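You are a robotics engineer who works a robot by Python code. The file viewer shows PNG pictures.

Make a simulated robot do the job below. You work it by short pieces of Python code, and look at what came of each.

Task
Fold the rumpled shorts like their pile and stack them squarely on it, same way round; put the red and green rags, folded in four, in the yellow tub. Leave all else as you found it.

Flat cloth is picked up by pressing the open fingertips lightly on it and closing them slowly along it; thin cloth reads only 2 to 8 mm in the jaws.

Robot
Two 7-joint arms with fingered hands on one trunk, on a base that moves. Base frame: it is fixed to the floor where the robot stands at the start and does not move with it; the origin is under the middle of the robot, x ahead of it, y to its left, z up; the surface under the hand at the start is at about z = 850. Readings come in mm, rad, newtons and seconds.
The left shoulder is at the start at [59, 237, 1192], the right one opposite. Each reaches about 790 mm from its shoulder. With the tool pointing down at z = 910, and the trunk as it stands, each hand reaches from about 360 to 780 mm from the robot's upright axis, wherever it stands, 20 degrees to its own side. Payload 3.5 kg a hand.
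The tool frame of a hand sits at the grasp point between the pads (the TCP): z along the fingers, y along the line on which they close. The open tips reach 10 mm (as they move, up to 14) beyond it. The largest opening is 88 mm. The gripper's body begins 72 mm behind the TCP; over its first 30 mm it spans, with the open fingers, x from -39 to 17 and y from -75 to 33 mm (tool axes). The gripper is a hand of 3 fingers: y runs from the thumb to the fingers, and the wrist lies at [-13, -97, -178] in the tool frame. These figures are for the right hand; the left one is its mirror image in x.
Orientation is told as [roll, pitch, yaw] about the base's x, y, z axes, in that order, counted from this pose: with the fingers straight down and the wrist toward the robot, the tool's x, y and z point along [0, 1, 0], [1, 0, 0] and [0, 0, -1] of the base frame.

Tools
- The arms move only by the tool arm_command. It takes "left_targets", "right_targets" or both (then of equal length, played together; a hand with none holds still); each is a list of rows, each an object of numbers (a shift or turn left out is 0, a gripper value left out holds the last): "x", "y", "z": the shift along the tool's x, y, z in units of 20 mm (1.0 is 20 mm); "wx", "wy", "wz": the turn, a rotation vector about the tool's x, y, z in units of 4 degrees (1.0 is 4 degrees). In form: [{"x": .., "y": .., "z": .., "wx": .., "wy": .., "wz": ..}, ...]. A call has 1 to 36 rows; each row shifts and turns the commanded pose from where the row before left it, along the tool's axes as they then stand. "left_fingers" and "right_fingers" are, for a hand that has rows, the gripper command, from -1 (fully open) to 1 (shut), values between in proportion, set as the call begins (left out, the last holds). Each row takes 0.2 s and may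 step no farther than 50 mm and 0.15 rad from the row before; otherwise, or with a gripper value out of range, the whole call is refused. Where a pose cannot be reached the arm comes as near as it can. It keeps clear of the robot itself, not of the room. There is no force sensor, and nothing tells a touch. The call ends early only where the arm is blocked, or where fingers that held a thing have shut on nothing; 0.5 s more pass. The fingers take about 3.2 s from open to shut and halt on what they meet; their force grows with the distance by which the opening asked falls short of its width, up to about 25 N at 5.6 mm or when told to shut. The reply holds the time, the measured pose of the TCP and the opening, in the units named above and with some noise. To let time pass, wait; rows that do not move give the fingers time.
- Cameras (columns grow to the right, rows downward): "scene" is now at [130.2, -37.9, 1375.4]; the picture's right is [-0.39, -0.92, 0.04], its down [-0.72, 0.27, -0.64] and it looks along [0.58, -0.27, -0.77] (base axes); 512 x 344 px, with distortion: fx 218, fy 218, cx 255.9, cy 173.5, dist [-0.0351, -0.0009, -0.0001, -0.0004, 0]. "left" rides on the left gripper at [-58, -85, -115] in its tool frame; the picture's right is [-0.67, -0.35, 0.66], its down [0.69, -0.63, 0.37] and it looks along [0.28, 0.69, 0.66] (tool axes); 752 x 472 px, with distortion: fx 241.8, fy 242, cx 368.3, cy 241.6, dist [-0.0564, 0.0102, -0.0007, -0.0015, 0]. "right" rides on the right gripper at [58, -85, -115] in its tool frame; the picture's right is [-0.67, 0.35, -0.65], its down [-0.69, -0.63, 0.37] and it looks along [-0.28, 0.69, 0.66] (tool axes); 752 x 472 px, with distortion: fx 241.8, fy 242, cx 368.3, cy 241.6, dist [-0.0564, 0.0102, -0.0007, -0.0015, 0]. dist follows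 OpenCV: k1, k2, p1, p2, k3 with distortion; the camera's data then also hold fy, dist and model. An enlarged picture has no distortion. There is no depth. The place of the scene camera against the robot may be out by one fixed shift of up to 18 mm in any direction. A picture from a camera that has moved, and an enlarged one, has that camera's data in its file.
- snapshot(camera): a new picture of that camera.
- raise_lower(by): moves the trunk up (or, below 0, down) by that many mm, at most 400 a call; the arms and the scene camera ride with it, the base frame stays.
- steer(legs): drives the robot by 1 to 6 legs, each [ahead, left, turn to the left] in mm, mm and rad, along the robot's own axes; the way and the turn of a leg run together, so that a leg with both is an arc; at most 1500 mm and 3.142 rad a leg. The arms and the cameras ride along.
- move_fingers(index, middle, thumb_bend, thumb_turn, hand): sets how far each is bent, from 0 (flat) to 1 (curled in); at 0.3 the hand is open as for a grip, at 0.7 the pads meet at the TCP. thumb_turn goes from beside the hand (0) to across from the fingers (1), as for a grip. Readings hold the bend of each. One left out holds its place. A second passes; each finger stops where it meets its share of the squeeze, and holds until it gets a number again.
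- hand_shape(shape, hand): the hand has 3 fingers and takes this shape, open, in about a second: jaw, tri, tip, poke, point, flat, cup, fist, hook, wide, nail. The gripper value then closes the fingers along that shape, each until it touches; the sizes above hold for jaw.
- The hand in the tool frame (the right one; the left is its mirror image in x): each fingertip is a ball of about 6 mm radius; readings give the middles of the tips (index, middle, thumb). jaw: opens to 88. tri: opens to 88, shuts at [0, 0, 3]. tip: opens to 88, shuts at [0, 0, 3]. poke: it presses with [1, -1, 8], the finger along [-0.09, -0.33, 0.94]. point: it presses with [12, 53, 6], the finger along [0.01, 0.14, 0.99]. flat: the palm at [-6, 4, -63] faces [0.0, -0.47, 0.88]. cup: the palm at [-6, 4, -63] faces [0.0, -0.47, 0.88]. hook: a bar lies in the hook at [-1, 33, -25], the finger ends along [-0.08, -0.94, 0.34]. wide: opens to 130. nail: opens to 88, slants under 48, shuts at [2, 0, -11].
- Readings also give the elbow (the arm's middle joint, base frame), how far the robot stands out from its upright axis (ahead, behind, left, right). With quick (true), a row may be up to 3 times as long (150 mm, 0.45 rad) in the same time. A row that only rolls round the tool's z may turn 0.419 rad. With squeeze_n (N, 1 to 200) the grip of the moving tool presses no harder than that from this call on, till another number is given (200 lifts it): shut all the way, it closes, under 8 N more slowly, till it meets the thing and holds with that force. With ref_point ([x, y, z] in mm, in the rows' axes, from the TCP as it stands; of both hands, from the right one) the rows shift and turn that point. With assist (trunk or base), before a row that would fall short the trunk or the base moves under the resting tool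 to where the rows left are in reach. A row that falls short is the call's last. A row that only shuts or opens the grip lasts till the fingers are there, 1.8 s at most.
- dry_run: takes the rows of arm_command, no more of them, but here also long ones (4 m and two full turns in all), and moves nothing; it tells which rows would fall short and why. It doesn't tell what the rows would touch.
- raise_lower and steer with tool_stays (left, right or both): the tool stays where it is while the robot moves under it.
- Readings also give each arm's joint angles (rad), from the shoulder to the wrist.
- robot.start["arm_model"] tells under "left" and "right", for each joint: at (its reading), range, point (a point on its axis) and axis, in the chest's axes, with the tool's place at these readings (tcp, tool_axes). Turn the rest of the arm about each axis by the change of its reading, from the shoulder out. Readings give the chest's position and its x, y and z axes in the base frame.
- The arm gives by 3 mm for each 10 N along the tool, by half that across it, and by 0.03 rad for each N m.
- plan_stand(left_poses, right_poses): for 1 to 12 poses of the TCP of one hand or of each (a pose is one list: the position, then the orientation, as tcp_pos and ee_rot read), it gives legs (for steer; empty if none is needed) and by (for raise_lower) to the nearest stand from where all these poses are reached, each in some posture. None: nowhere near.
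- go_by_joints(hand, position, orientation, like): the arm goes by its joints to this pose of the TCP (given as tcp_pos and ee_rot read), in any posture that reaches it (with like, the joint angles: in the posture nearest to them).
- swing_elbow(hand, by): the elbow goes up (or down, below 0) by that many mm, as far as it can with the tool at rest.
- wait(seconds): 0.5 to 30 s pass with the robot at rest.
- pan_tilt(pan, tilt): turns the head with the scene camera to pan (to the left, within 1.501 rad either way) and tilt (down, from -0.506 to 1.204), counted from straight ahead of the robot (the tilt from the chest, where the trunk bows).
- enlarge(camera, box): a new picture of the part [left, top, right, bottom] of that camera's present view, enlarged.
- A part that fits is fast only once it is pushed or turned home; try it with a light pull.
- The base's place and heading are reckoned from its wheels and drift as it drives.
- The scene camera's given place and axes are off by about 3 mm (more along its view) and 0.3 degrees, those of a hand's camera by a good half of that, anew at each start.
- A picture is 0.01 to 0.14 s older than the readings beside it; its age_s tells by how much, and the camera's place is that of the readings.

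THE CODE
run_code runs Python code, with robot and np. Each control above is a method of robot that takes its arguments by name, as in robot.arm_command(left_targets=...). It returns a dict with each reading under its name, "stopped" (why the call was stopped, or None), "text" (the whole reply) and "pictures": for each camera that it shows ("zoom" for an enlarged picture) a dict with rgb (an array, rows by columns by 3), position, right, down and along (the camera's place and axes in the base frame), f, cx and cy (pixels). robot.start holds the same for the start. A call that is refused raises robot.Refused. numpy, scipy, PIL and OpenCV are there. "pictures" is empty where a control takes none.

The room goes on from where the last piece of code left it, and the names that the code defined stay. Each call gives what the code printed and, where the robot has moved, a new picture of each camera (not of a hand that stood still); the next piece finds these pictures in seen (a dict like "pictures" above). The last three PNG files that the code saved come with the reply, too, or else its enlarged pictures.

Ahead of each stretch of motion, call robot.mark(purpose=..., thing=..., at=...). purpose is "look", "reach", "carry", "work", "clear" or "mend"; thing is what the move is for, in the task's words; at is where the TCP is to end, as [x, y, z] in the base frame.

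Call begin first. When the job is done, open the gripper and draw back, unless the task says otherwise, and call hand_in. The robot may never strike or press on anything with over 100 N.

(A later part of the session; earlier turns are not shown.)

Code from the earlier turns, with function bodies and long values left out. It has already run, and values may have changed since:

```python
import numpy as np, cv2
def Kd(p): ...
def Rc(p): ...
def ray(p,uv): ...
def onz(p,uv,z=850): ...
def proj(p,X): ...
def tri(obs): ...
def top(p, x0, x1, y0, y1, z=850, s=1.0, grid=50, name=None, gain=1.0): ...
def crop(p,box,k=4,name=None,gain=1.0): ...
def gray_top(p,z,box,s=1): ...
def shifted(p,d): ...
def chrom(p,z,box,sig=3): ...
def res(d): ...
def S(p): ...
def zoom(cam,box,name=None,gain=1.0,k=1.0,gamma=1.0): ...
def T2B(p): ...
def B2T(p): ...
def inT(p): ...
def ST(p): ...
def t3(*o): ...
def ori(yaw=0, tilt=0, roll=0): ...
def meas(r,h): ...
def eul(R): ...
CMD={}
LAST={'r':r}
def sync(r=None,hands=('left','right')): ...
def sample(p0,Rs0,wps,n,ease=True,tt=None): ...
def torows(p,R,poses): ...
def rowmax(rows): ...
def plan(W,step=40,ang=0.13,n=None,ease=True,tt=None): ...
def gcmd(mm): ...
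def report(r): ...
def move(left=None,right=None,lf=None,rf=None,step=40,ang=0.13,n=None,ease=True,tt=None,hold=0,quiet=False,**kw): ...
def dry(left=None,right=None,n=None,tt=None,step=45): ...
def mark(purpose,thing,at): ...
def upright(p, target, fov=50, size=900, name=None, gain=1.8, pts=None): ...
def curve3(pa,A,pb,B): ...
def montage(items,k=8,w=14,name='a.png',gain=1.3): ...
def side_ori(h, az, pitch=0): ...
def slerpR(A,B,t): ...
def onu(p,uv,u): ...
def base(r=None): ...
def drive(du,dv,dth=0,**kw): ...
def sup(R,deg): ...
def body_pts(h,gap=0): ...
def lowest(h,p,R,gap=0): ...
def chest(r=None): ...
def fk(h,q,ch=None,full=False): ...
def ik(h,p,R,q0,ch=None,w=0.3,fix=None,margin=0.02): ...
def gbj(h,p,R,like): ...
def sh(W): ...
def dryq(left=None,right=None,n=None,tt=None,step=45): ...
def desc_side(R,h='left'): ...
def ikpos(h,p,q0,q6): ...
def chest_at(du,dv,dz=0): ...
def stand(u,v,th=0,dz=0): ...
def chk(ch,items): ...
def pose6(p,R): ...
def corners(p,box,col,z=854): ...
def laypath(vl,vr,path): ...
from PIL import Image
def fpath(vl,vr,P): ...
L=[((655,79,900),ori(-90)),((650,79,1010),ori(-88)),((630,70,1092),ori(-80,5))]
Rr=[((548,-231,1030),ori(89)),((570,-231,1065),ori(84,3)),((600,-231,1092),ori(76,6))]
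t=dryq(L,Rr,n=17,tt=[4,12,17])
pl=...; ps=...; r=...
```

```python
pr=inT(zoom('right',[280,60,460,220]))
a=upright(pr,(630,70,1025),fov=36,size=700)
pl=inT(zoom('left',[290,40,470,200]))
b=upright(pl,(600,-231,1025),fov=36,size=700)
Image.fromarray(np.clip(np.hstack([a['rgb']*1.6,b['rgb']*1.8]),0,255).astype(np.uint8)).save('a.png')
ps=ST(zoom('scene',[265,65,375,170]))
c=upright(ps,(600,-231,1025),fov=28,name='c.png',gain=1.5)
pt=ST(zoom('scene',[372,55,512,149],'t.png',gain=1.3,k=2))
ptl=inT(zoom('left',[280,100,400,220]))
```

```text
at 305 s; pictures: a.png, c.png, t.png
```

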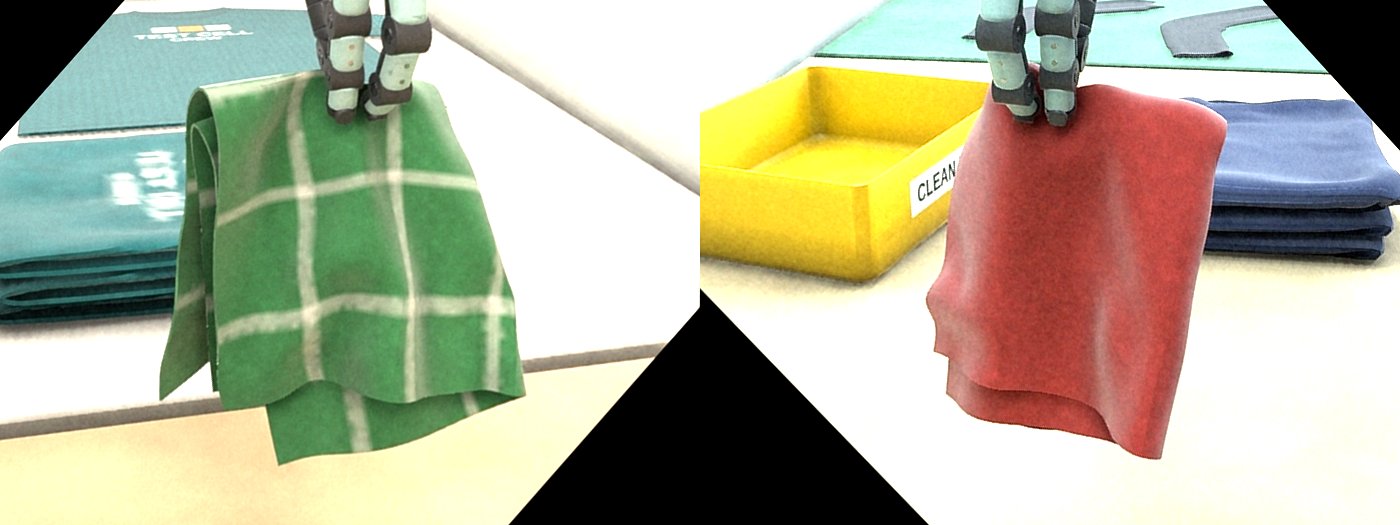

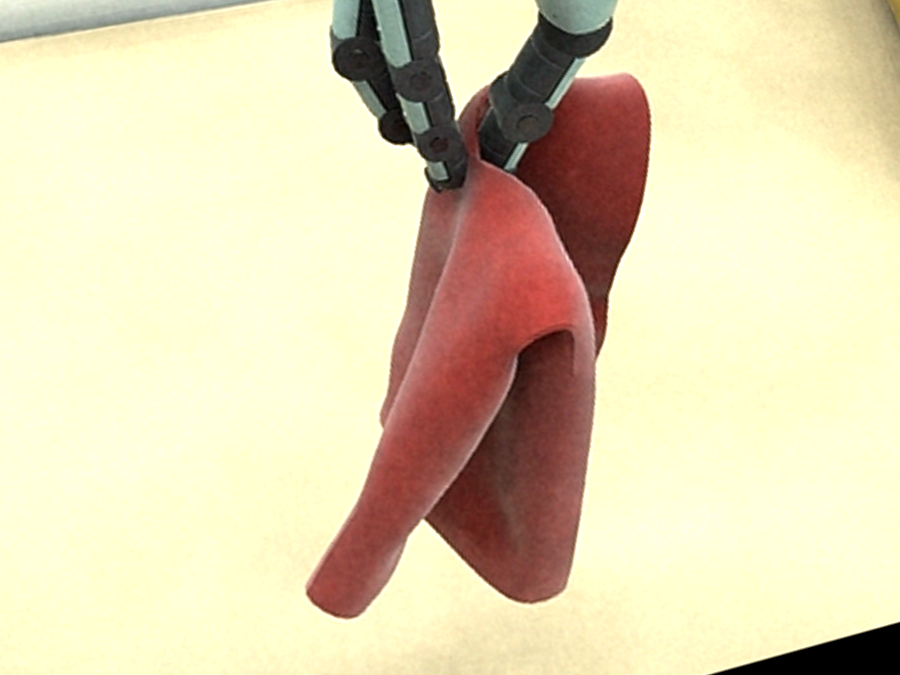

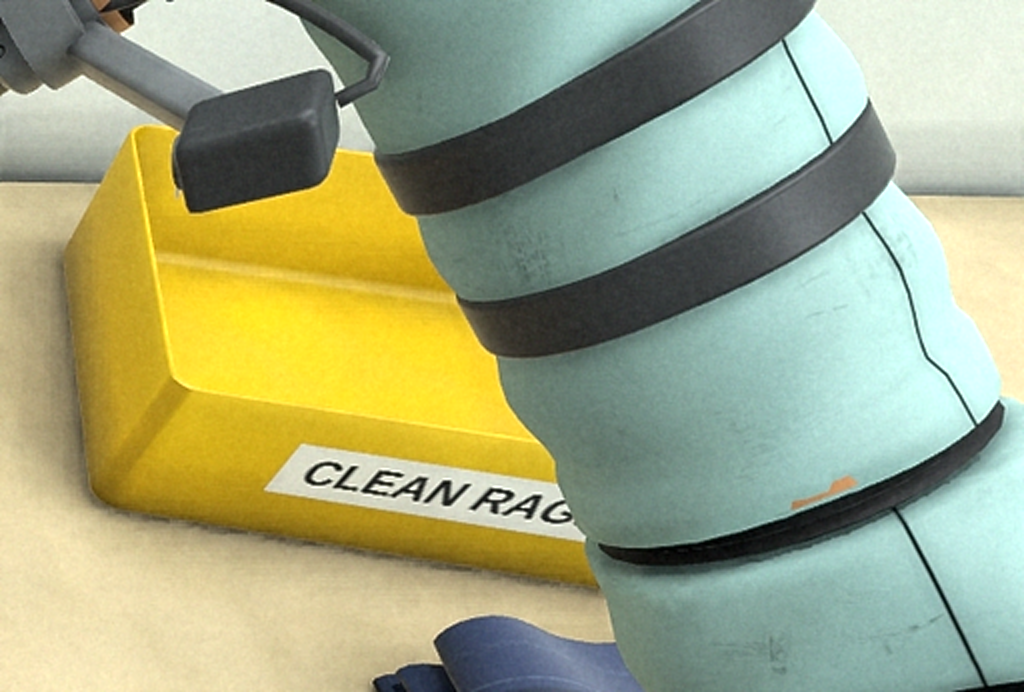

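```python
print('rim',onz(pt,[(178/2,385/2),(138/2,127/2),(545/2,440/2),(370/2,152/2)],931).round())
print('bottom outer',onz(pt,[(97/2,503/2),(64/2,262/2),(595/2,585/2)],852).round())
print('inner far floor',onz(pt,[(160/2,262/2),(455/2,298/2)],857).round())
print('NL rim tri',t3((pt,(178/2,385/2)),(b,(860-700,185))))
# arm reach
ch=stand(0,0,0)
q=np.array(LAST['r']['right_joint angles'])
for q4 in (0.035,0.3,0.5,0.7):
    q[3]=q4;pts=fk('right',q,ch,True)[2];print(q4,[p.round() for p in pts[:2]],np.linalg.norm(pts[5]-pts[1]).round())
print(LAST['r']['stands out'])
```

```text
rim [[ 771. -556.  931.]
 [ 986. -611.  931.]
 [ 733. -712.  931.]
 [ 962. -731.  931.]]
bottom outer [[ 774. -559.  852.]
 [ 977. -606.  852.]
 [ 716. -791.  852.]]
inner far floor [[ 970. -659.  857.]
 [ 935. -819.  857.]]
NL rim tri (array([ 775., -559.,  929.]), array([1., 1.]))
0.035 [array([  38., -175., 1182.]), array([  57., -239., 1190.])] 588.0
0.3 [array([  38., -175., 1182.]), array([  57., -239., 1190.])] 589.0
0.5 [array([  38., -175., 1182.]), array([  57., -239., 1190.])] 583.0
0.7 [array([  38., -175., 1182.]), array([  57., -239., 1190.])] 571.0
[570.0, 260.0, 490.0, 480.0]
at 305 s; pictures: none, as the robot has not moved
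```

```python
pf=ST(robot.snapshot(camera='scene')['pictures']['scene'])
bb=base();print(bb)
P=onz(pf,[(161,342),(168,315),(192,292),(213,283),(298,283),(320,292),(343,315),(351,342)],951)
rel=P[:,:2]-bb[:2];print(rel.round(),np.linalg.norm(rel,axis=1).round())
print('edge',onz(pf,[(102,257.5),(256,262),(400,264.5),(470,265)],852).round())
zoom('scene',[100,230,512,344],'a.png',gain=1.5,k=2)
top(pf,280,420,-900,300,z=852,s=1,name='b.png',gain=1.3)
ptl2=inT(zoom('left',[560,0,752,200],'c.png',gain=2.5))
```

```text
[  99.09787151 -106.49935147    0.        ]
[[  88.  149.]
 [ 126.  145.]
 [ 161.  109.]
 [ 175.   74.]
 [ 175.  -78.]
 [ 160. -115.]
 [ 125. -149.]
 [  87. -154.]] [173. 192. 194. 190. 191. 197. 194. 177.]
edge [[ 336.  252.  852.]
 [ 328. -110.  852.]
 [ 318. -442.  852.]
 [ 312. -613.  852.]]
at 305 s; pictures: a.png, b.png, c.png
```

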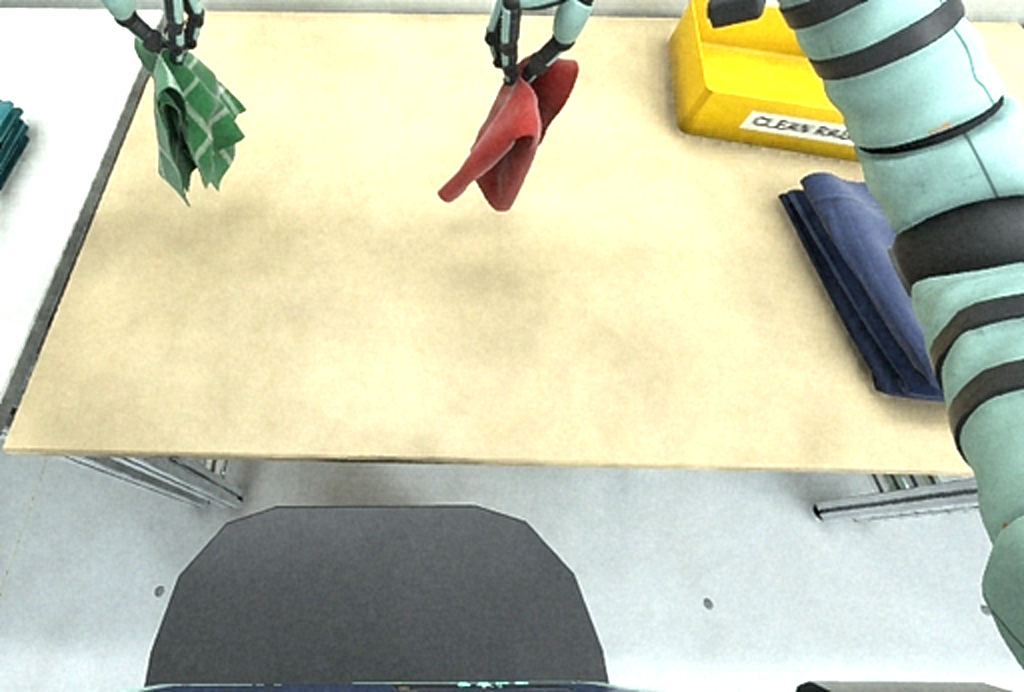

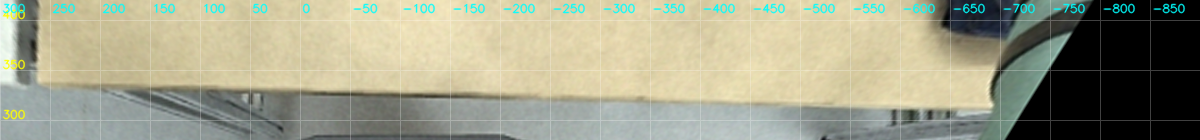

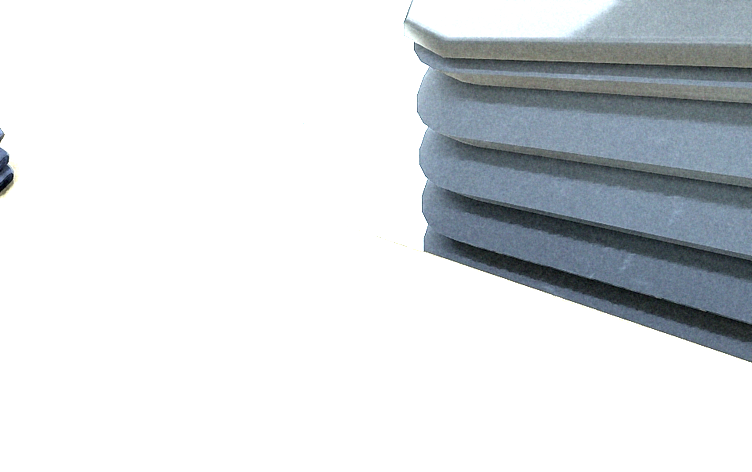

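```python
def tubP(c,ang,du,dv,z):
    a=np.radians(ang);return (c[0]+du*np.cos(a)-dv*np.sin(a),c[1]+du*np.sin(a)+dv*np.cos(a),z)
TC=(841,-723);TA=-13.7
prof=[(-60,1092,-3),(-108,1015,-10),(-80,975,-14),(-15,897,-24),(5,874,-28)]
for vb,th in ((-690,46),(-660,42)):
    print('R',vb,th);chk(stand(77,vb,np.radians(th)),[('right',np.round(tubP(TC,TA,-8,dv,z)),ori(90+TA,t)) for dv,z,t in prof])
for vb,th in ((-690,-52),(-690,-58)):
    print('L',vb,th);chk(stand(77,vb,np.radians(th)),[('left',np.round(tubP(TC,TA,-8,-dv,z)),ori(-90+TA,t)) for dv,z,t in prof])
```

```text
R -690 46
   right [ 819. -779. 1092.] [ 0.7   1.19  0.41  1.07  2.09 -2.33  0.03] 0.0 elbow [ 569. -912. 1126.] wrist [ 811. -867. 1275.]
   right [ 808. -826. 1015.] [ 0.48  1.12  0.5   1.14  1.99 -2.3  -0.08] 0.0 elbow [ 548. -936. 1087.] wrist [ 805. -892. 1207.]
   right [ 814. -799.  975.] [ 0.52  1.08  0.36  1.1   1.86 -2.17 -0.15] 0.0 elbow [ 551. -919. 1077.] wrist [ 814. -852. 1171.]
   right [ 830. -736.  897.] [ 0.76  0.98 -0.02  0.81  1.59 -1.91 -0.29] 0.0 elbow [ 569. -851. 1080.] wrist [ 839. -755. 1099.]
   right [ 834. -716.  874.] [ 0.89  0.91 -0.13  0.61  1.49 -1.82 -0.37] 0.0 elbow [ 574. -813. 1089.] wrist [ 846. -721. 1077.]
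R -660 42
   right [ 819. -779. 1092.] [ 0.8   1.17  0.34  0.99  2.07 -2.34 -0.04] 0.0 elbow [ 561. -896. 1135.] wrist [ 811. -867. 1275.]
   right [ 808. -826. 1015.] [ 0.58  1.12  0.42  1.05  1.98 -2.29 -0.16] 0.0 elbow [ 542. -920. 1096.] wrist [ 805. -892. 1207.]
   right [ 814. -799.  975.] [ 0.62  1.07  0.29  1.02  1.84 -2.16 -0.22] 0.0 elbow [ 545. -902. 1085.] wrist [ 814. -852. 1171.]
   right [ 830. -736.  897.] [ 0.85  0.94 -0.06  0.72  1.57 -1.89 -0.37] 0.0 elbow [ 562. -832. 1087.] wrist [ 839. -755. 1099.]
   right [ 834. -716.  874.] [ 0.99  0.87 -0.16  0.49  1.45 -1.78 -0.47] 0.0 elbow [ 568. -791. 1101.] wrist [ 846. -721. 1077.]
L -690 -52
   left [ 847. -663. 1092.] [ 1.21  1.22  0.3   0.35  1.91 -2.55 -0.54] 0.0 elbow [ 600. -581. 1212.] wrist [ 880. -581. 1275.]
   left [ 859. -616. 1015.] [ 1.12  1.23  0.22  0.21  1.69 -2.26 -0.93] 0.2 elbow [ 600. -573. 1197.] wrist [ 886. -556. 1207.]
   left [ 852. -643.  975.] [ 0.86  1.13  0.26  0.56  1.79 -2.26 -0.73] 0.0 elbow [ 594. -564. 1133.] wrist [ 876. -597. 1171.]
   left [ 837. -707.  897.] [ 0.82  0.98  0.02  0.67  1.62 -1.99 -0.71] 0.0 elbow [ 584. -595. 1091.] wrist [ 853. -694. 1099.]
   left [ 832. -726.  874.] [ 0.86  0.93 -0.08  0.63  1.55 -1.91 -0.71] 0.0 elbow [ 581. -613. 1087.] wrist [ 845. -727. 1076.]
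L -690 -58
   left [ 847. -663. 1092.] [ 0.89  1.34  0.43  0.54  2.2  -2.67 -0.35] 0.0 elbow [ 607. -576. 1186.] wrist [ 880. -581. 1275.]
   left [ 859. -616. 1015.] [ 0.73  1.3   0.5   0.49  1.9  -2.44 -0.7 ] 0.0 elbow [ 604. -563. 1158.] wrist [ 887. -556. 1207.]
   left [ 852. -643.  975.] [ 0.6   1.19  0.48  0.69  1.88 -2.35 -0.64] 0.0 elbow [ 596. -563. 1116.] wrist [ 876. -597. 1171.]
   left [ 837. -707.  897.] [ 0.59  1.06  0.19  0.82  1.7  -2.05 -0.64] 0.0 elbow [ 587. -587. 1077.] wrist [ 853. -694. 1099.]
   left [ 832. -726.  874.] [ 0.63  1.03  0.06  0.8   1.63 -1.96 -0.63] 0.0 elbow [ 586. -602. 1072.] wrist [ 845. -727. 1076.]
at 305 s; pictures: none, as the robot has not moved
```

```python
bb=base();th=np.radians(46);k=(th/2)/np.sin(th/2)
mark('carry','red rag',(515,-427,1092))
r=drive((74-bb[0])*k,(-700-bb[1])*k,th)
r=robot.pan_tilt(pan=-0.75,tilt=0.8);LAST['r']=r
pf=ST(r['pictures']['scene']) if 'scene' in r['pictures'] else ST(robot.snapshot(camera='scene')['pictures']['scene'])
Image.fromarray(pf['rgb']).resize((1024,688),Image.LANCZOS).save('s.png')
top(pf,650,1050,-950,-480,z=931,s=2,name='a.png')
```

```text
base [  71.856 -688.653    0.796] stands out [570.0, 260.0, 490.0, 480.0]
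t=309.2 stopped=None
 left: [ 314.  -186.6 1092. ] err=[0. 0. 0.] rot_err=0.0 gap=0.0 elbow=[ -19. -190. 1131.] q=[ 1.12  0.9  -0.44  1.5   2.31 -1.84 -0.09]
 right: [ 509.9 -417.1 1091.6] err=[0. 0. 0.] rot_err=0.0 gap=0.0 elbow=[ 567. -752. 1108.] q=[ 1.08  0.8  -0.4   1.7   2.15 -1.8   0.16]
at 311 s; pictures: scene, right, left, s.png, a.png
```

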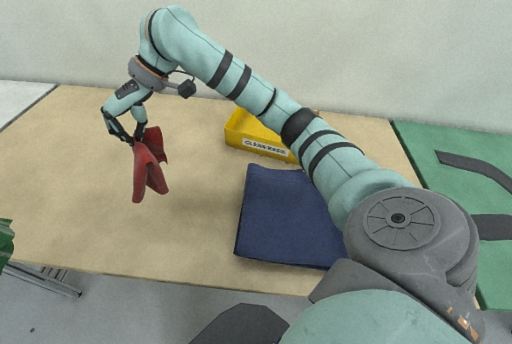

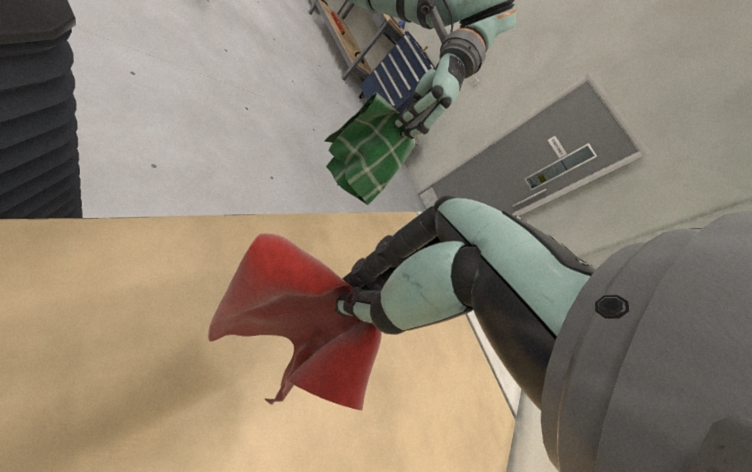

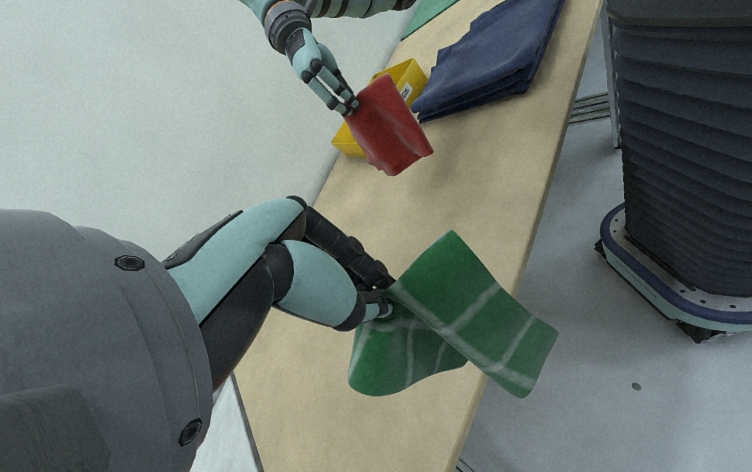

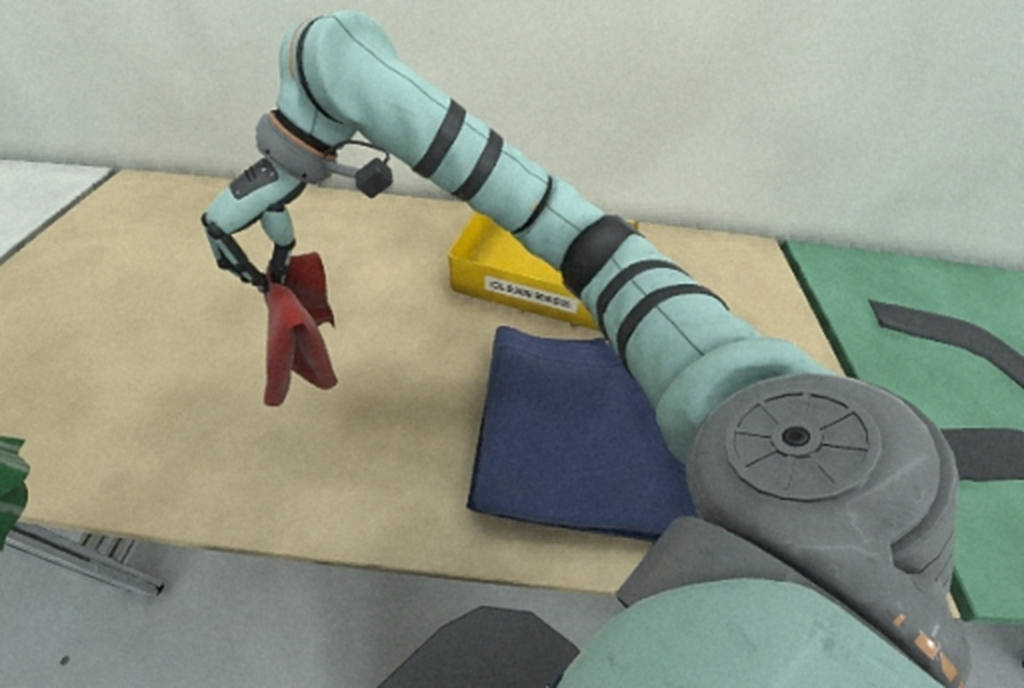

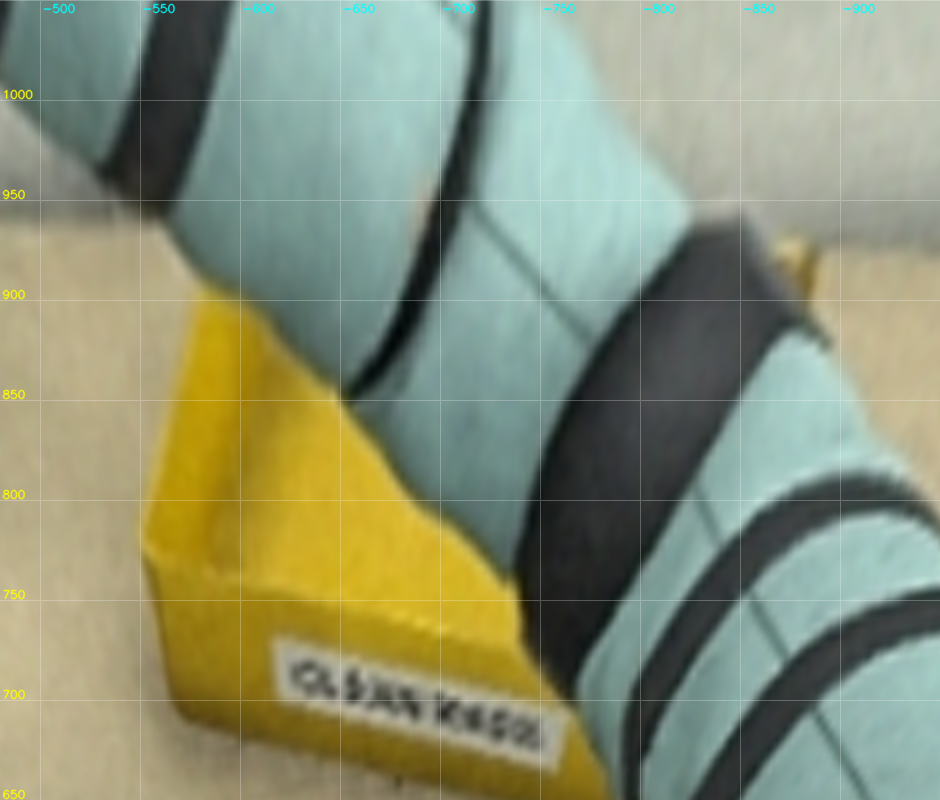

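```python
TC=(846,-721)
Rr=[((700,-590,1108),ori(98,2)),(tubP(TC,TA,-8,-55,1098),ori(90+TA,-3))]
t=dryq(None,Rr,n=16);print(t)
if 'every row' in t:
    mark('carry','red rag',tubP(TC,TA,-8,5,874))
    r=move(right=Rr,n=16,hold=1)
    pr=inT(robot.snapshot(camera='right')['pictures']['right'])
    top(pr,650,1050,-950,-480,z=931,s=2,name='a.png',gain=1.3)
    pf=ST(zoom('scene',[200,60,350,180],'z.png',gain=1.3,k=2))
```

```text
every row is in reach
t=315.4 stopped=None
 left: [ 314.7 -186.9 1092. ] err=[ 0.6 -0.3  0. ] rot_err=0.1 gap=0.0 elbow=[ -18. -190. 1131.] q=[ 1.12  0.89 -0.44  1.49  2.31 -1.84 -0.09]
 right: [ 824.2 -771.2 1098.7] err=[-1.   1.3  0.7] rot_err=0.2 gap=0.0 elbow=[ 558. -940. 1177.] q=[ 0.7   1.41  0.    1.    2.27 -1.96 -0.18]
at 316 s; pictures: scene, right, a.png, z.png
```

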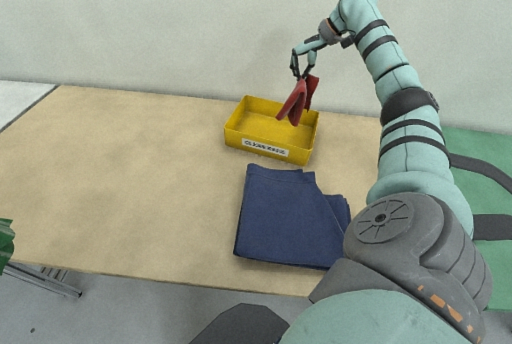

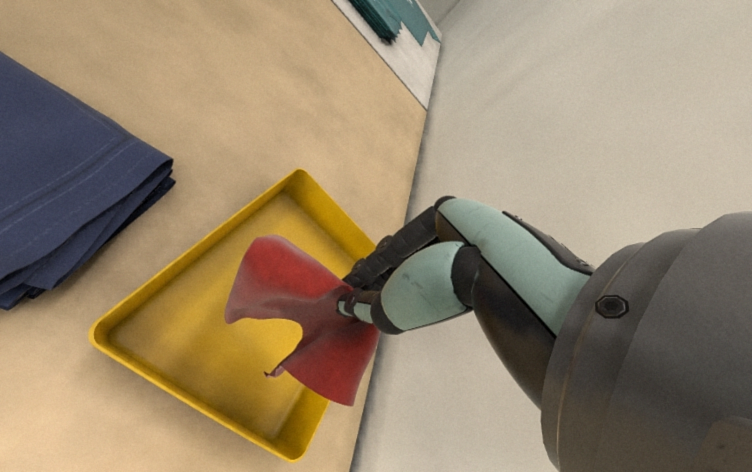

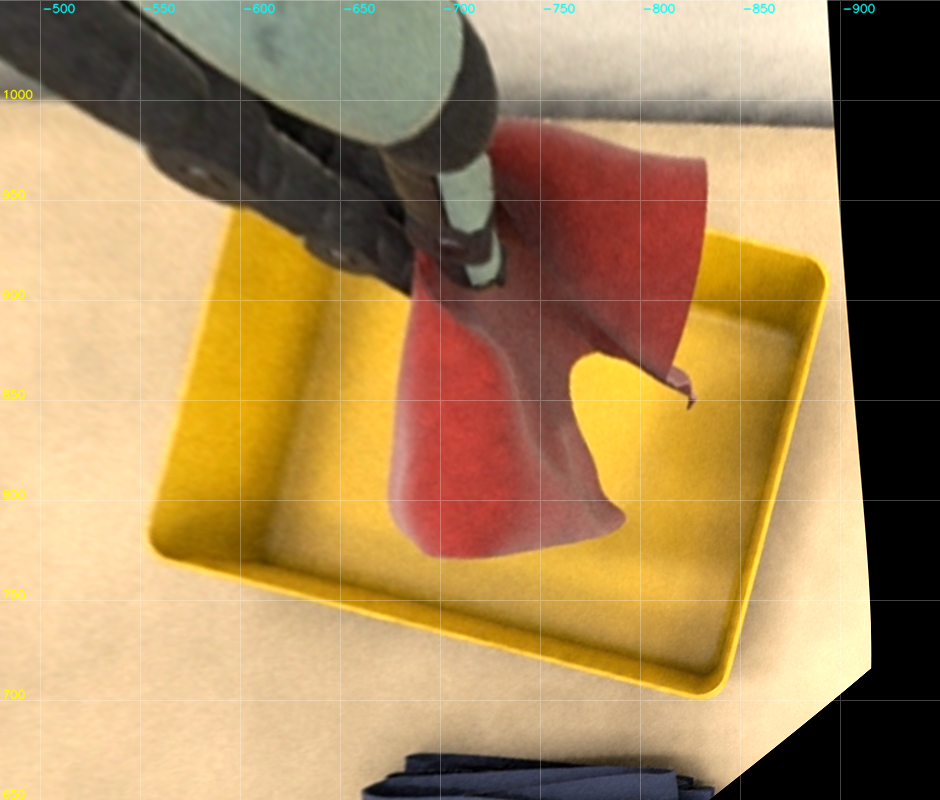

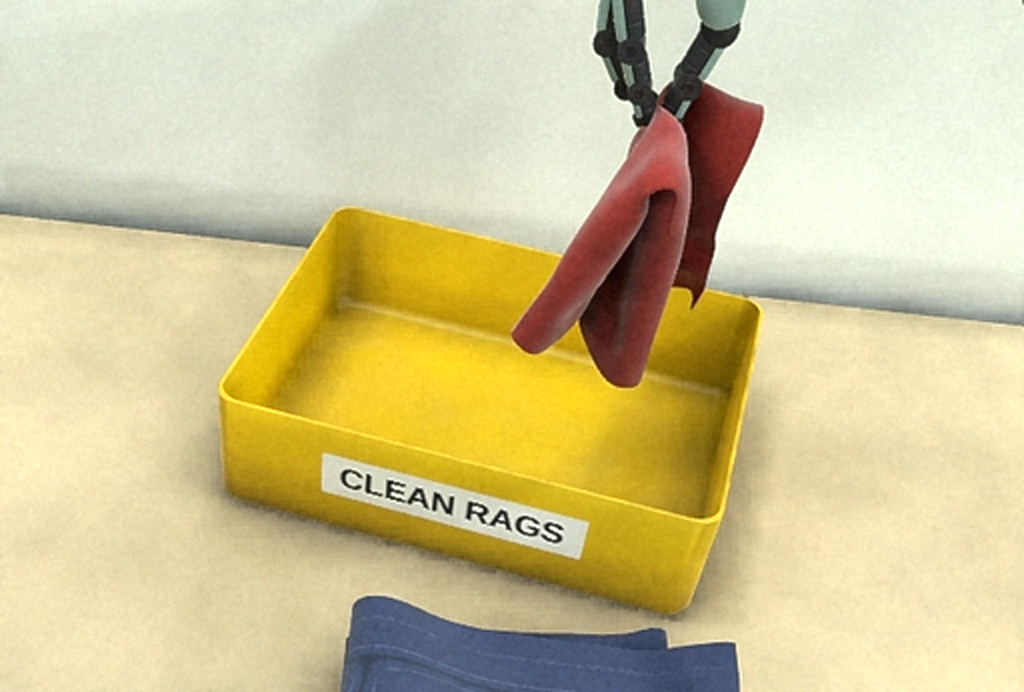

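```python
TC=(844,-723)
def toTub(p,c=None,ang=None):
    c=c or TC;a=np.radians(TA if ang is None else ang);d=np.array(p[:2])-c
    return np.array([d[0]*np.cos(a)+d[1]*np.sin(a),-d[0]*np.sin(a)+d[1]*np.cos(a),p[2]]).round()
prz=inT(zoom('right',[200,210,400,420]))
Image.fromarray(np.clip(cv2.resize(prz['rgb'],None,fx=2,fy=2)*1.8,0,255).astype(np.uint8)).save('b.png');print(prz['rgb'].shape)
for n,a_,b_ in [('thumb-side near corner',(226,320),(625,385)),('ridge near end',(258,238),(668,190)),('ridge far end',(353,404),(762,108)),('far bottom',(268,376),(693,305)),('NL rim',(299,169),(224,393)),('NR rim',(90,337),(713,520)),('FR rim',(293,461),(759,303))]:
    X,e=t3((pr,a_),(pf,(b_[0]/2,b_[1]/2)));print(n,X,toTub(X),e)
for z in (950,960,970): print('finger-side corner if z',z,toTub(onz(pf,[(528/2,348/2)],z)[0]))
print('TCP',toTub(CMD['right'][0]))
```

```text
(472, 752, 3)
thumb-side near corner [ 787. -791.  951.] [-39. -80. 951.] [3.3 3.3]
ridge near end [ 759. -775. 1091.] [ -70.  -71. 1091.] [3.2 3.2]
ridge far end [ 846. -834. 1092.] [  28. -107. 1092.] [0.9 0.9]
far bottom [ 837. -827.  976.] [  18. -103.  976.] [1.1 1.1]
NL rim [ 774. -556.  930.] [-108.  146.  930.] [0.9 0.9]
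NR rim [ 705. -837.  928.] [-108. -144.  928.] [1.5 1.5]
FR rim [ 910. -890.  934.] [ 104. -147.  934.] [2.7 2.7]
finger-side corner if z 950 [-24. -15. 950.]
finger-side corner if z 960 [-38. -16. 960.]
finger-side corner if z 970 [-52. -18. 970.]
TCP [  -7.  -53. 1098.]
at 316 s; pictures: b.png
```

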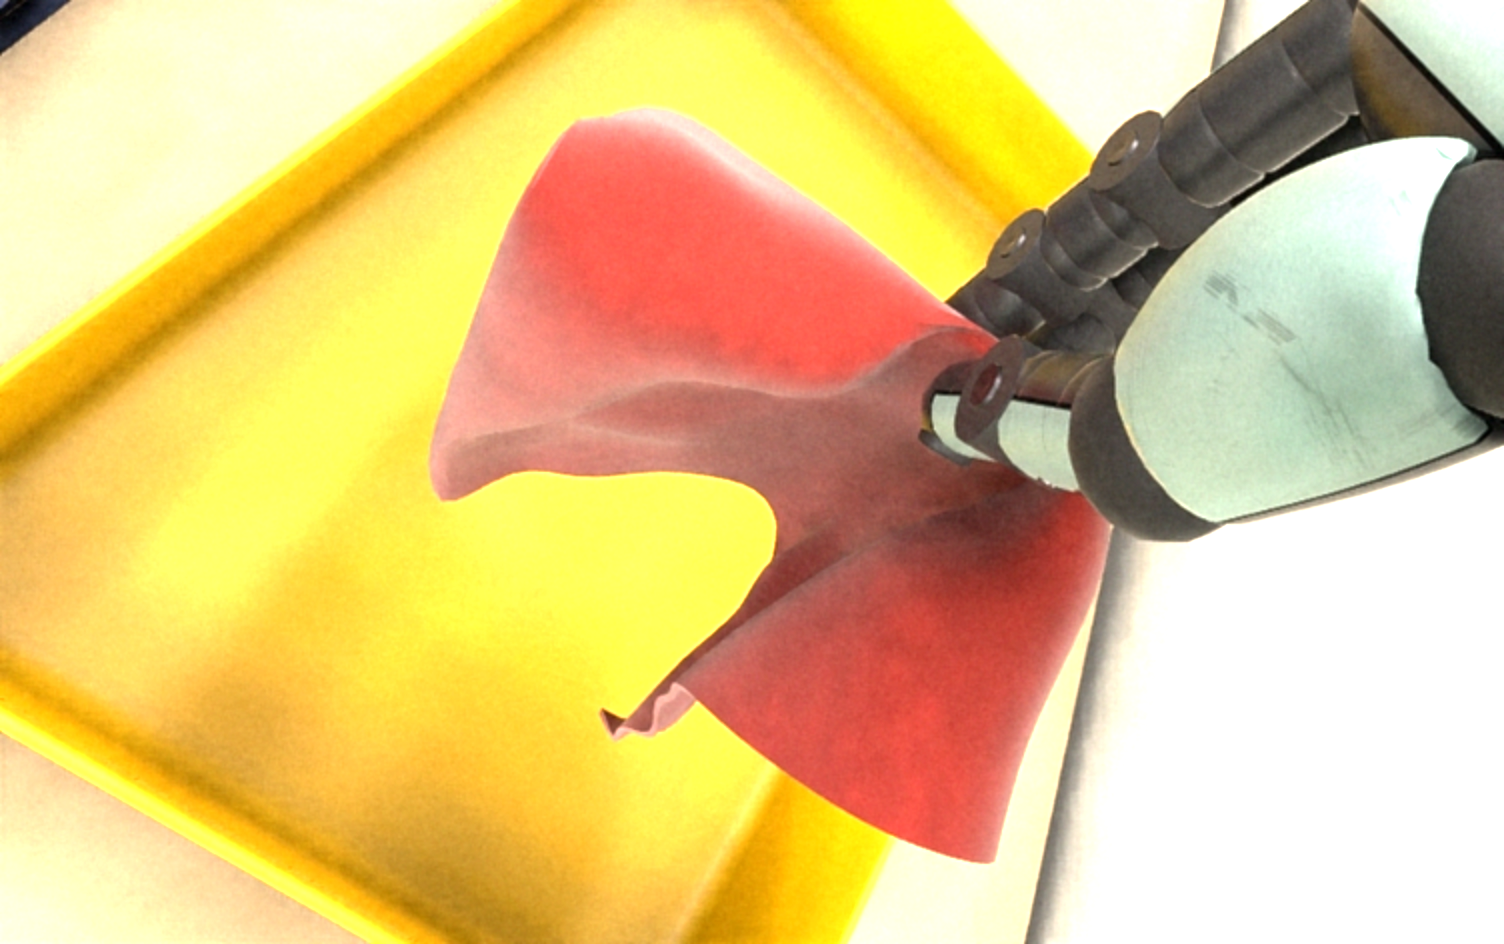

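```python
def rp(P,du=-14,dy=6): return [(tubP(TC,TA,du,dv,z),ori(90+TA+dy,t)) for dv,z,t in P]
P1=[(-150,1100,-4),(-200,1075,-5),(-200,1035,-7),(-155,1008,-12),(-105,978,-18),(-62,952,-23)]
P2=[(-25,925,-25),(0,897,-26),(10,876,-26)]
for du in (-10,-16,-22):
    print(du,dryq(None,rp(P1+P2,du),n=34))
chk(chest(),[('right',np.round(p),R) for p,R in rp(P1+P2)])
for p,R in rp(P1[-2:]+P2):
    B=body_pts('right',0)@R.T+p;Bt=np.array([toTub(b) for b in B]);low=Bt[Bt[:,2]<945]
    print(toTub(p),(low.min(0),low.max(0)) if len(low) else None)
```

```text
-10 every row is in reach
-16 every row is in reach
-22 every row is in reach
   right [ 795. -865. 1100.] [ 0.52  1.31  0.56  1.01  2.35 -2.53 -0.04] 0.0 elbow [ 547. -956. 1142.] wrist [ 796. -950. 1284.]
   right [ 783. -914. 1075.] [ 0.35  1.29  0.71  1.01  2.37 -2.57 -0.1 ] 0.0 elbow [ 530. -980. 1128.] wrist [ 785. -996. 1261.]
   right [ 783. -914. 1035.] [ 0.32  1.21  0.73  1.05  2.24 -2.52 -0.17] 0.0 elbow [ 526. -976. 1102.] wrist [ 786. -990. 1223.]
   right [ 794. -870. 1008.] [ 0.41  1.15  0.57  1.09  2.07 -2.41 -0.19] 0.0 elbow [ 535. -952. 1090.] wrist [ 799. -929. 1202.]
   right [ 806. -822.  978.] [ 0.53  1.11  0.34  1.06  1.91 -2.27 -0.22] 0.0 elbow [ 548. -922. 1087.] wrist [ 814. -861. 1177.]
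   right [ 816. -780.  952.] [ 0.67  1.07  0.14  0.96  1.78 -2.16 -0.25] 0.0 elbow [ 559. -887. 1090.] wrist [ 826. -801. 1154.]
   right [ 824. -744.  925.] [ 0.78  1.    0.01  0.83  1.65 -2.03 -0.32] 0.0 elbow [ 566. -853. 1091.] wrist [ 835. -758. 1127.]
   right [ 830. -720.  897.] [ 0.88  0.94 -0.08  0.67  1.55 -1.9  -0.42] 0.0 elbow [ 569. -823. 1094.] wrist [ 841. -731. 1099.]
   right [ 833. -710.  876.] [ 0.93  0.9  -0.12  0.54  1.49 -1.8  -0.52] 0.0 elbow [ 570. -804. 1097.] wrist [ 844. -721. 1078.]
[ -14. -105.  978.] None
[-14. -62. 952.] None
[-14. -25. 925.] (array([-35., -39., 920.]), array([ 11., -11., 930.]))
[-14.   0. 897.] (array([-39., -14., 891.]), array([ 11.,  53., 922.]))
[-14.  10. 876.] (array([-39.,  -4., 870.]), array([ 18.,  75., 932.]))
at 316 s; pictures: scene
```

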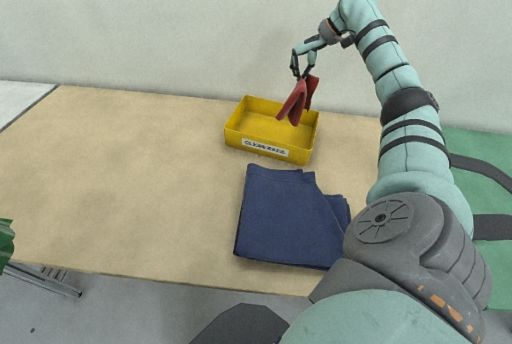

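```python
Rr=rp(P1,-10)
t=dryq(None,Rr,n=20);print(t)
if 'every row' in t:
    r=move(right=Rr,n=20)
    print(r['right_fingertips'])
    pr=inT(robot.snapshot(camera='right')['pictures']['right'])
    upright(pr,tubP(TC,TA,-10,-100,930),fov=80,name='b.png',gain=1.6)
    pf=ST(zoom('scene',[210,70,350,180],'z.png',gain=1.3,k=2))
```

```text
every row is in reach
t=320.4 stopped=None
 left: [ 314.5 -187.  1092.1] err=[ 0.5 -0.4  0.1] rot_err=0.0 gap=0.0 elbow=[ -19. -190. 1131.] q=[ 1.12  0.89 -0.44  1.5   2.31 -1.84 -0.09]
 right: [ 818.6 -779.6  952.2] err=[-1.   1.2  0.2] rot_err=0.2 gap=0.0 elbow=[ 561. -910. 1119.] q=[ 0.67  1.22 -0.14  0.97  1.95 -1.95 -0.3 ]
[[5.1, 1.6, 3.9], [-7.7, 2.7, 3.0], [0.4, -10.1, 3.1]]
at 320 s; pictures: scene, right, b.png, z.png
```

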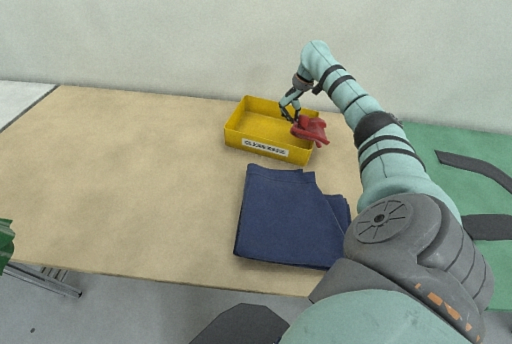

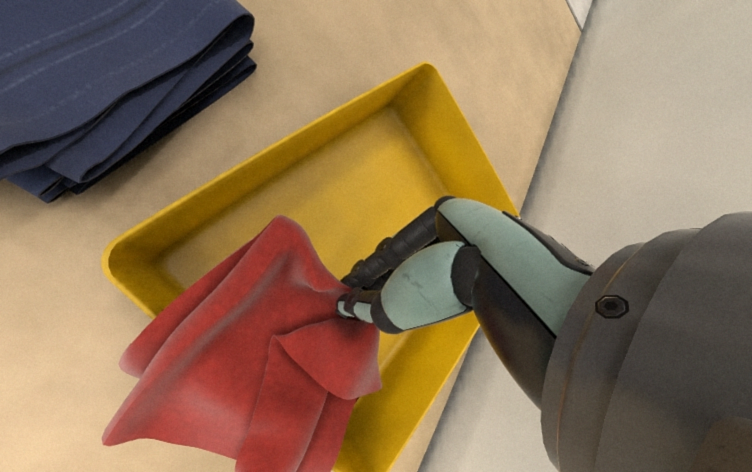

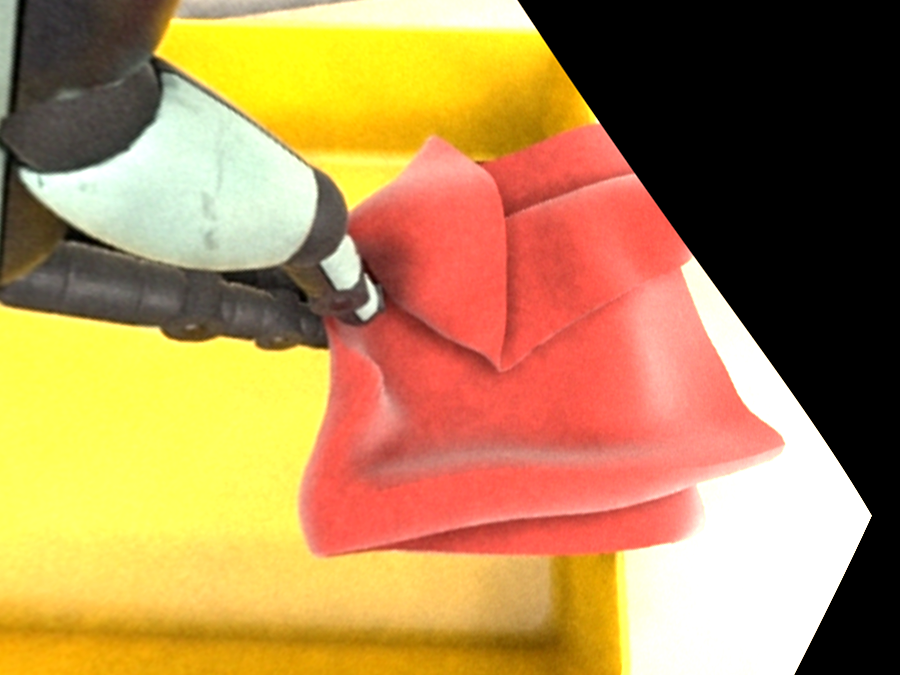

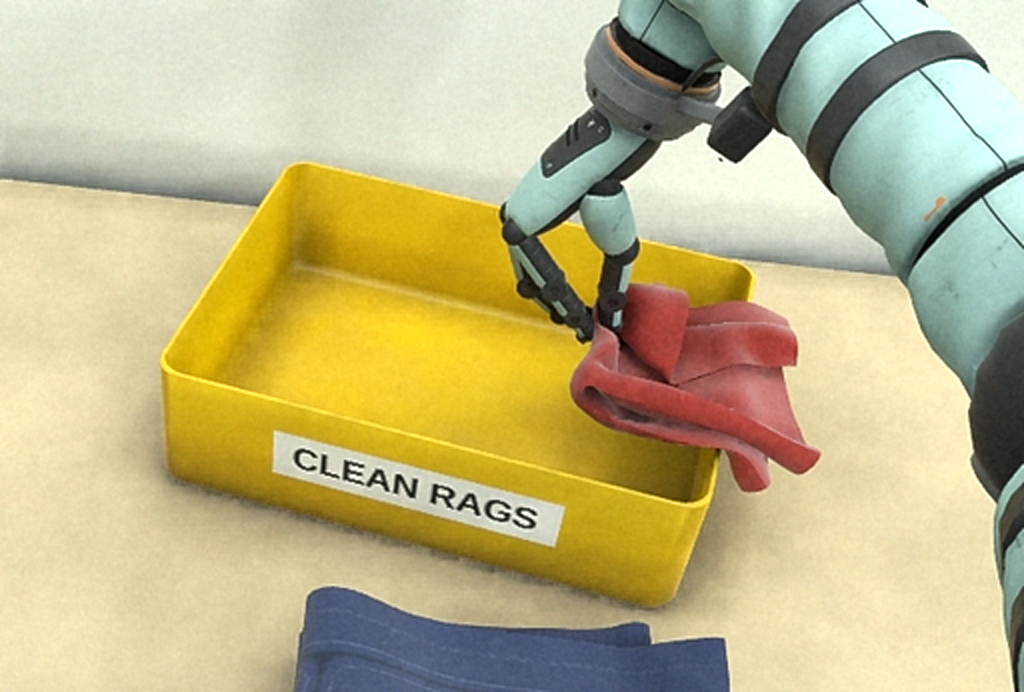

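```python
pz=ST(zoom('scene',[275,100,340,155],'z.png',gain=1.7,k=2))
prz=inT(zoom('right',[90,200,410,472]))
b=upright(prz,tubP(TC,TA,-5,-115,945),fov=60,name='b.png',gain=1.6)
for n,a_,b_ in [('flap tip',(273,337),(672,380)),('ear far',(381,389),(686,293)),('top near tail corner',(104,442),(817,456)),('low near tail corner',(121,367),(757,490)),('ridge near end',(279,216),(573,388))]:
    X,e=t3((pr,a_),(pf,(b_[0]/2,b_[1]/2)));print(n,toTub(X),e)
print('TCP',toTub(CMD['right'][0]))
```

```text
flap tip [ -20. -115.  934.] [0.9 0.9]
ear far [  60. -102.  938.] [8.6 8.6]
top near tail corner [ -42. -200.  925.] [2.3 2.3]
low near tail corner [ -65. -176.  912.] [4.5 4.5]
ridge near end [-72. -67. 952.] [1.9 1.9]
TCP [-10. -62. 952.]
at 320 s; pictures: z.png, b.png
```

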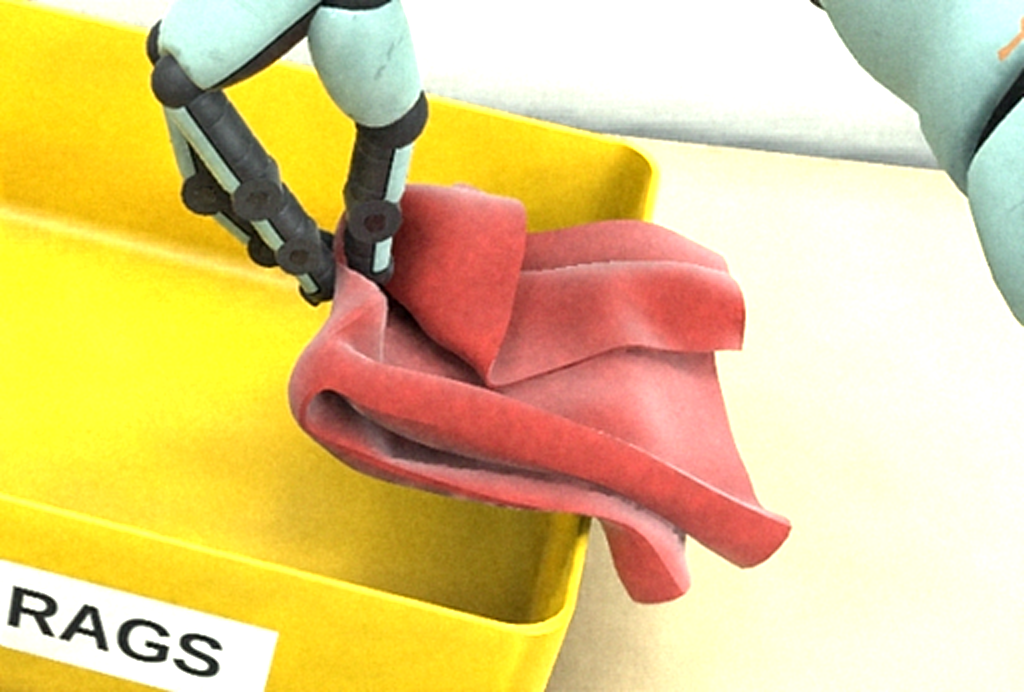

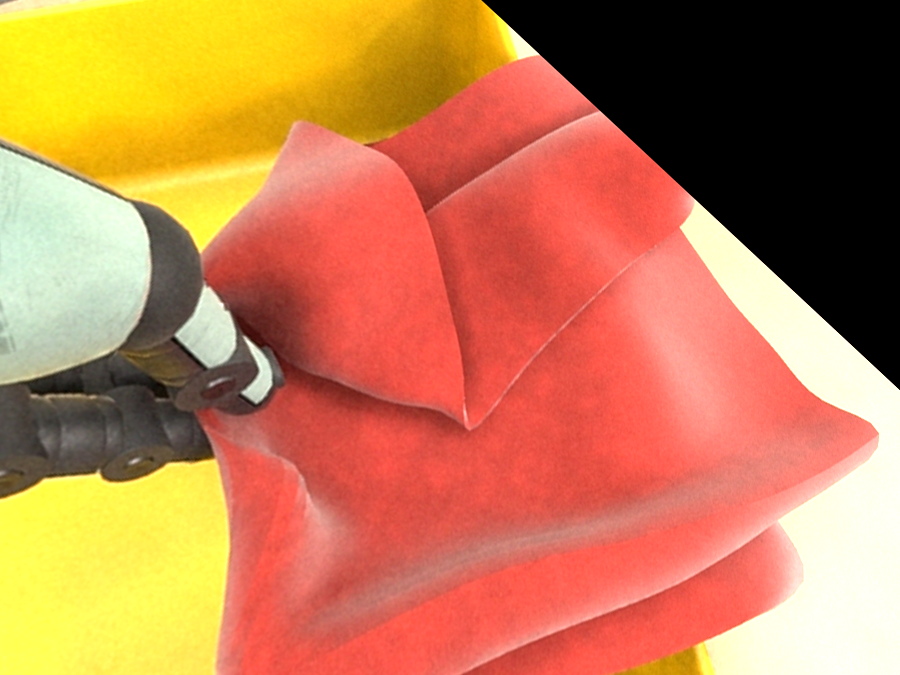

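```python
Rr=rp([(-25,930,-27),(2,900,-31),(12,877,-33)],-14,dy=3)
t=dryq(None,Rr,n=11);print(t)
if 'every row' in t:
    r=move(right=Rr,n=11,hold=1)
    print(r['right_fingertips'])
    pr=inT(robot.snapshot(camera='right')['pictures']['right'])
    upright(pr,tubP(TC,TA,-10,-50,865),fov=80,name='b.png',gain=1.6)
    pf=ST(zoom('scene',[240,85,340,170],'z.png',gain=1.5,k=2))
```

```text
every row is in reach
t=323.8 stopped=None
 left: [ 314.4 -186.8 1091.9] err=[ 0.4 -0.1 -0.1] rot_err=0.1 gap=0.0 elbow=[ -19. -190. 1131.] q=[ 1.12  0.89 -0.44  1.5   2.31 -1.84 -0.09]
 right: [ 832.3 -707.7  877.3] err=[-0.9  0.3  0.3] rot_err=0.2 gap=0.0 elbow=[ 574. -788. 1114.] q=[ 1.02  0.92 -0.38  0.47  1.57 -1.78 -0.43]
[[5.1, 1.6, 3.9], [-7.7, 2.7, 3.0], [0.4, -10.1, 3.1]]
at 324 s; pictures: scene, right, b.png, z.png
```

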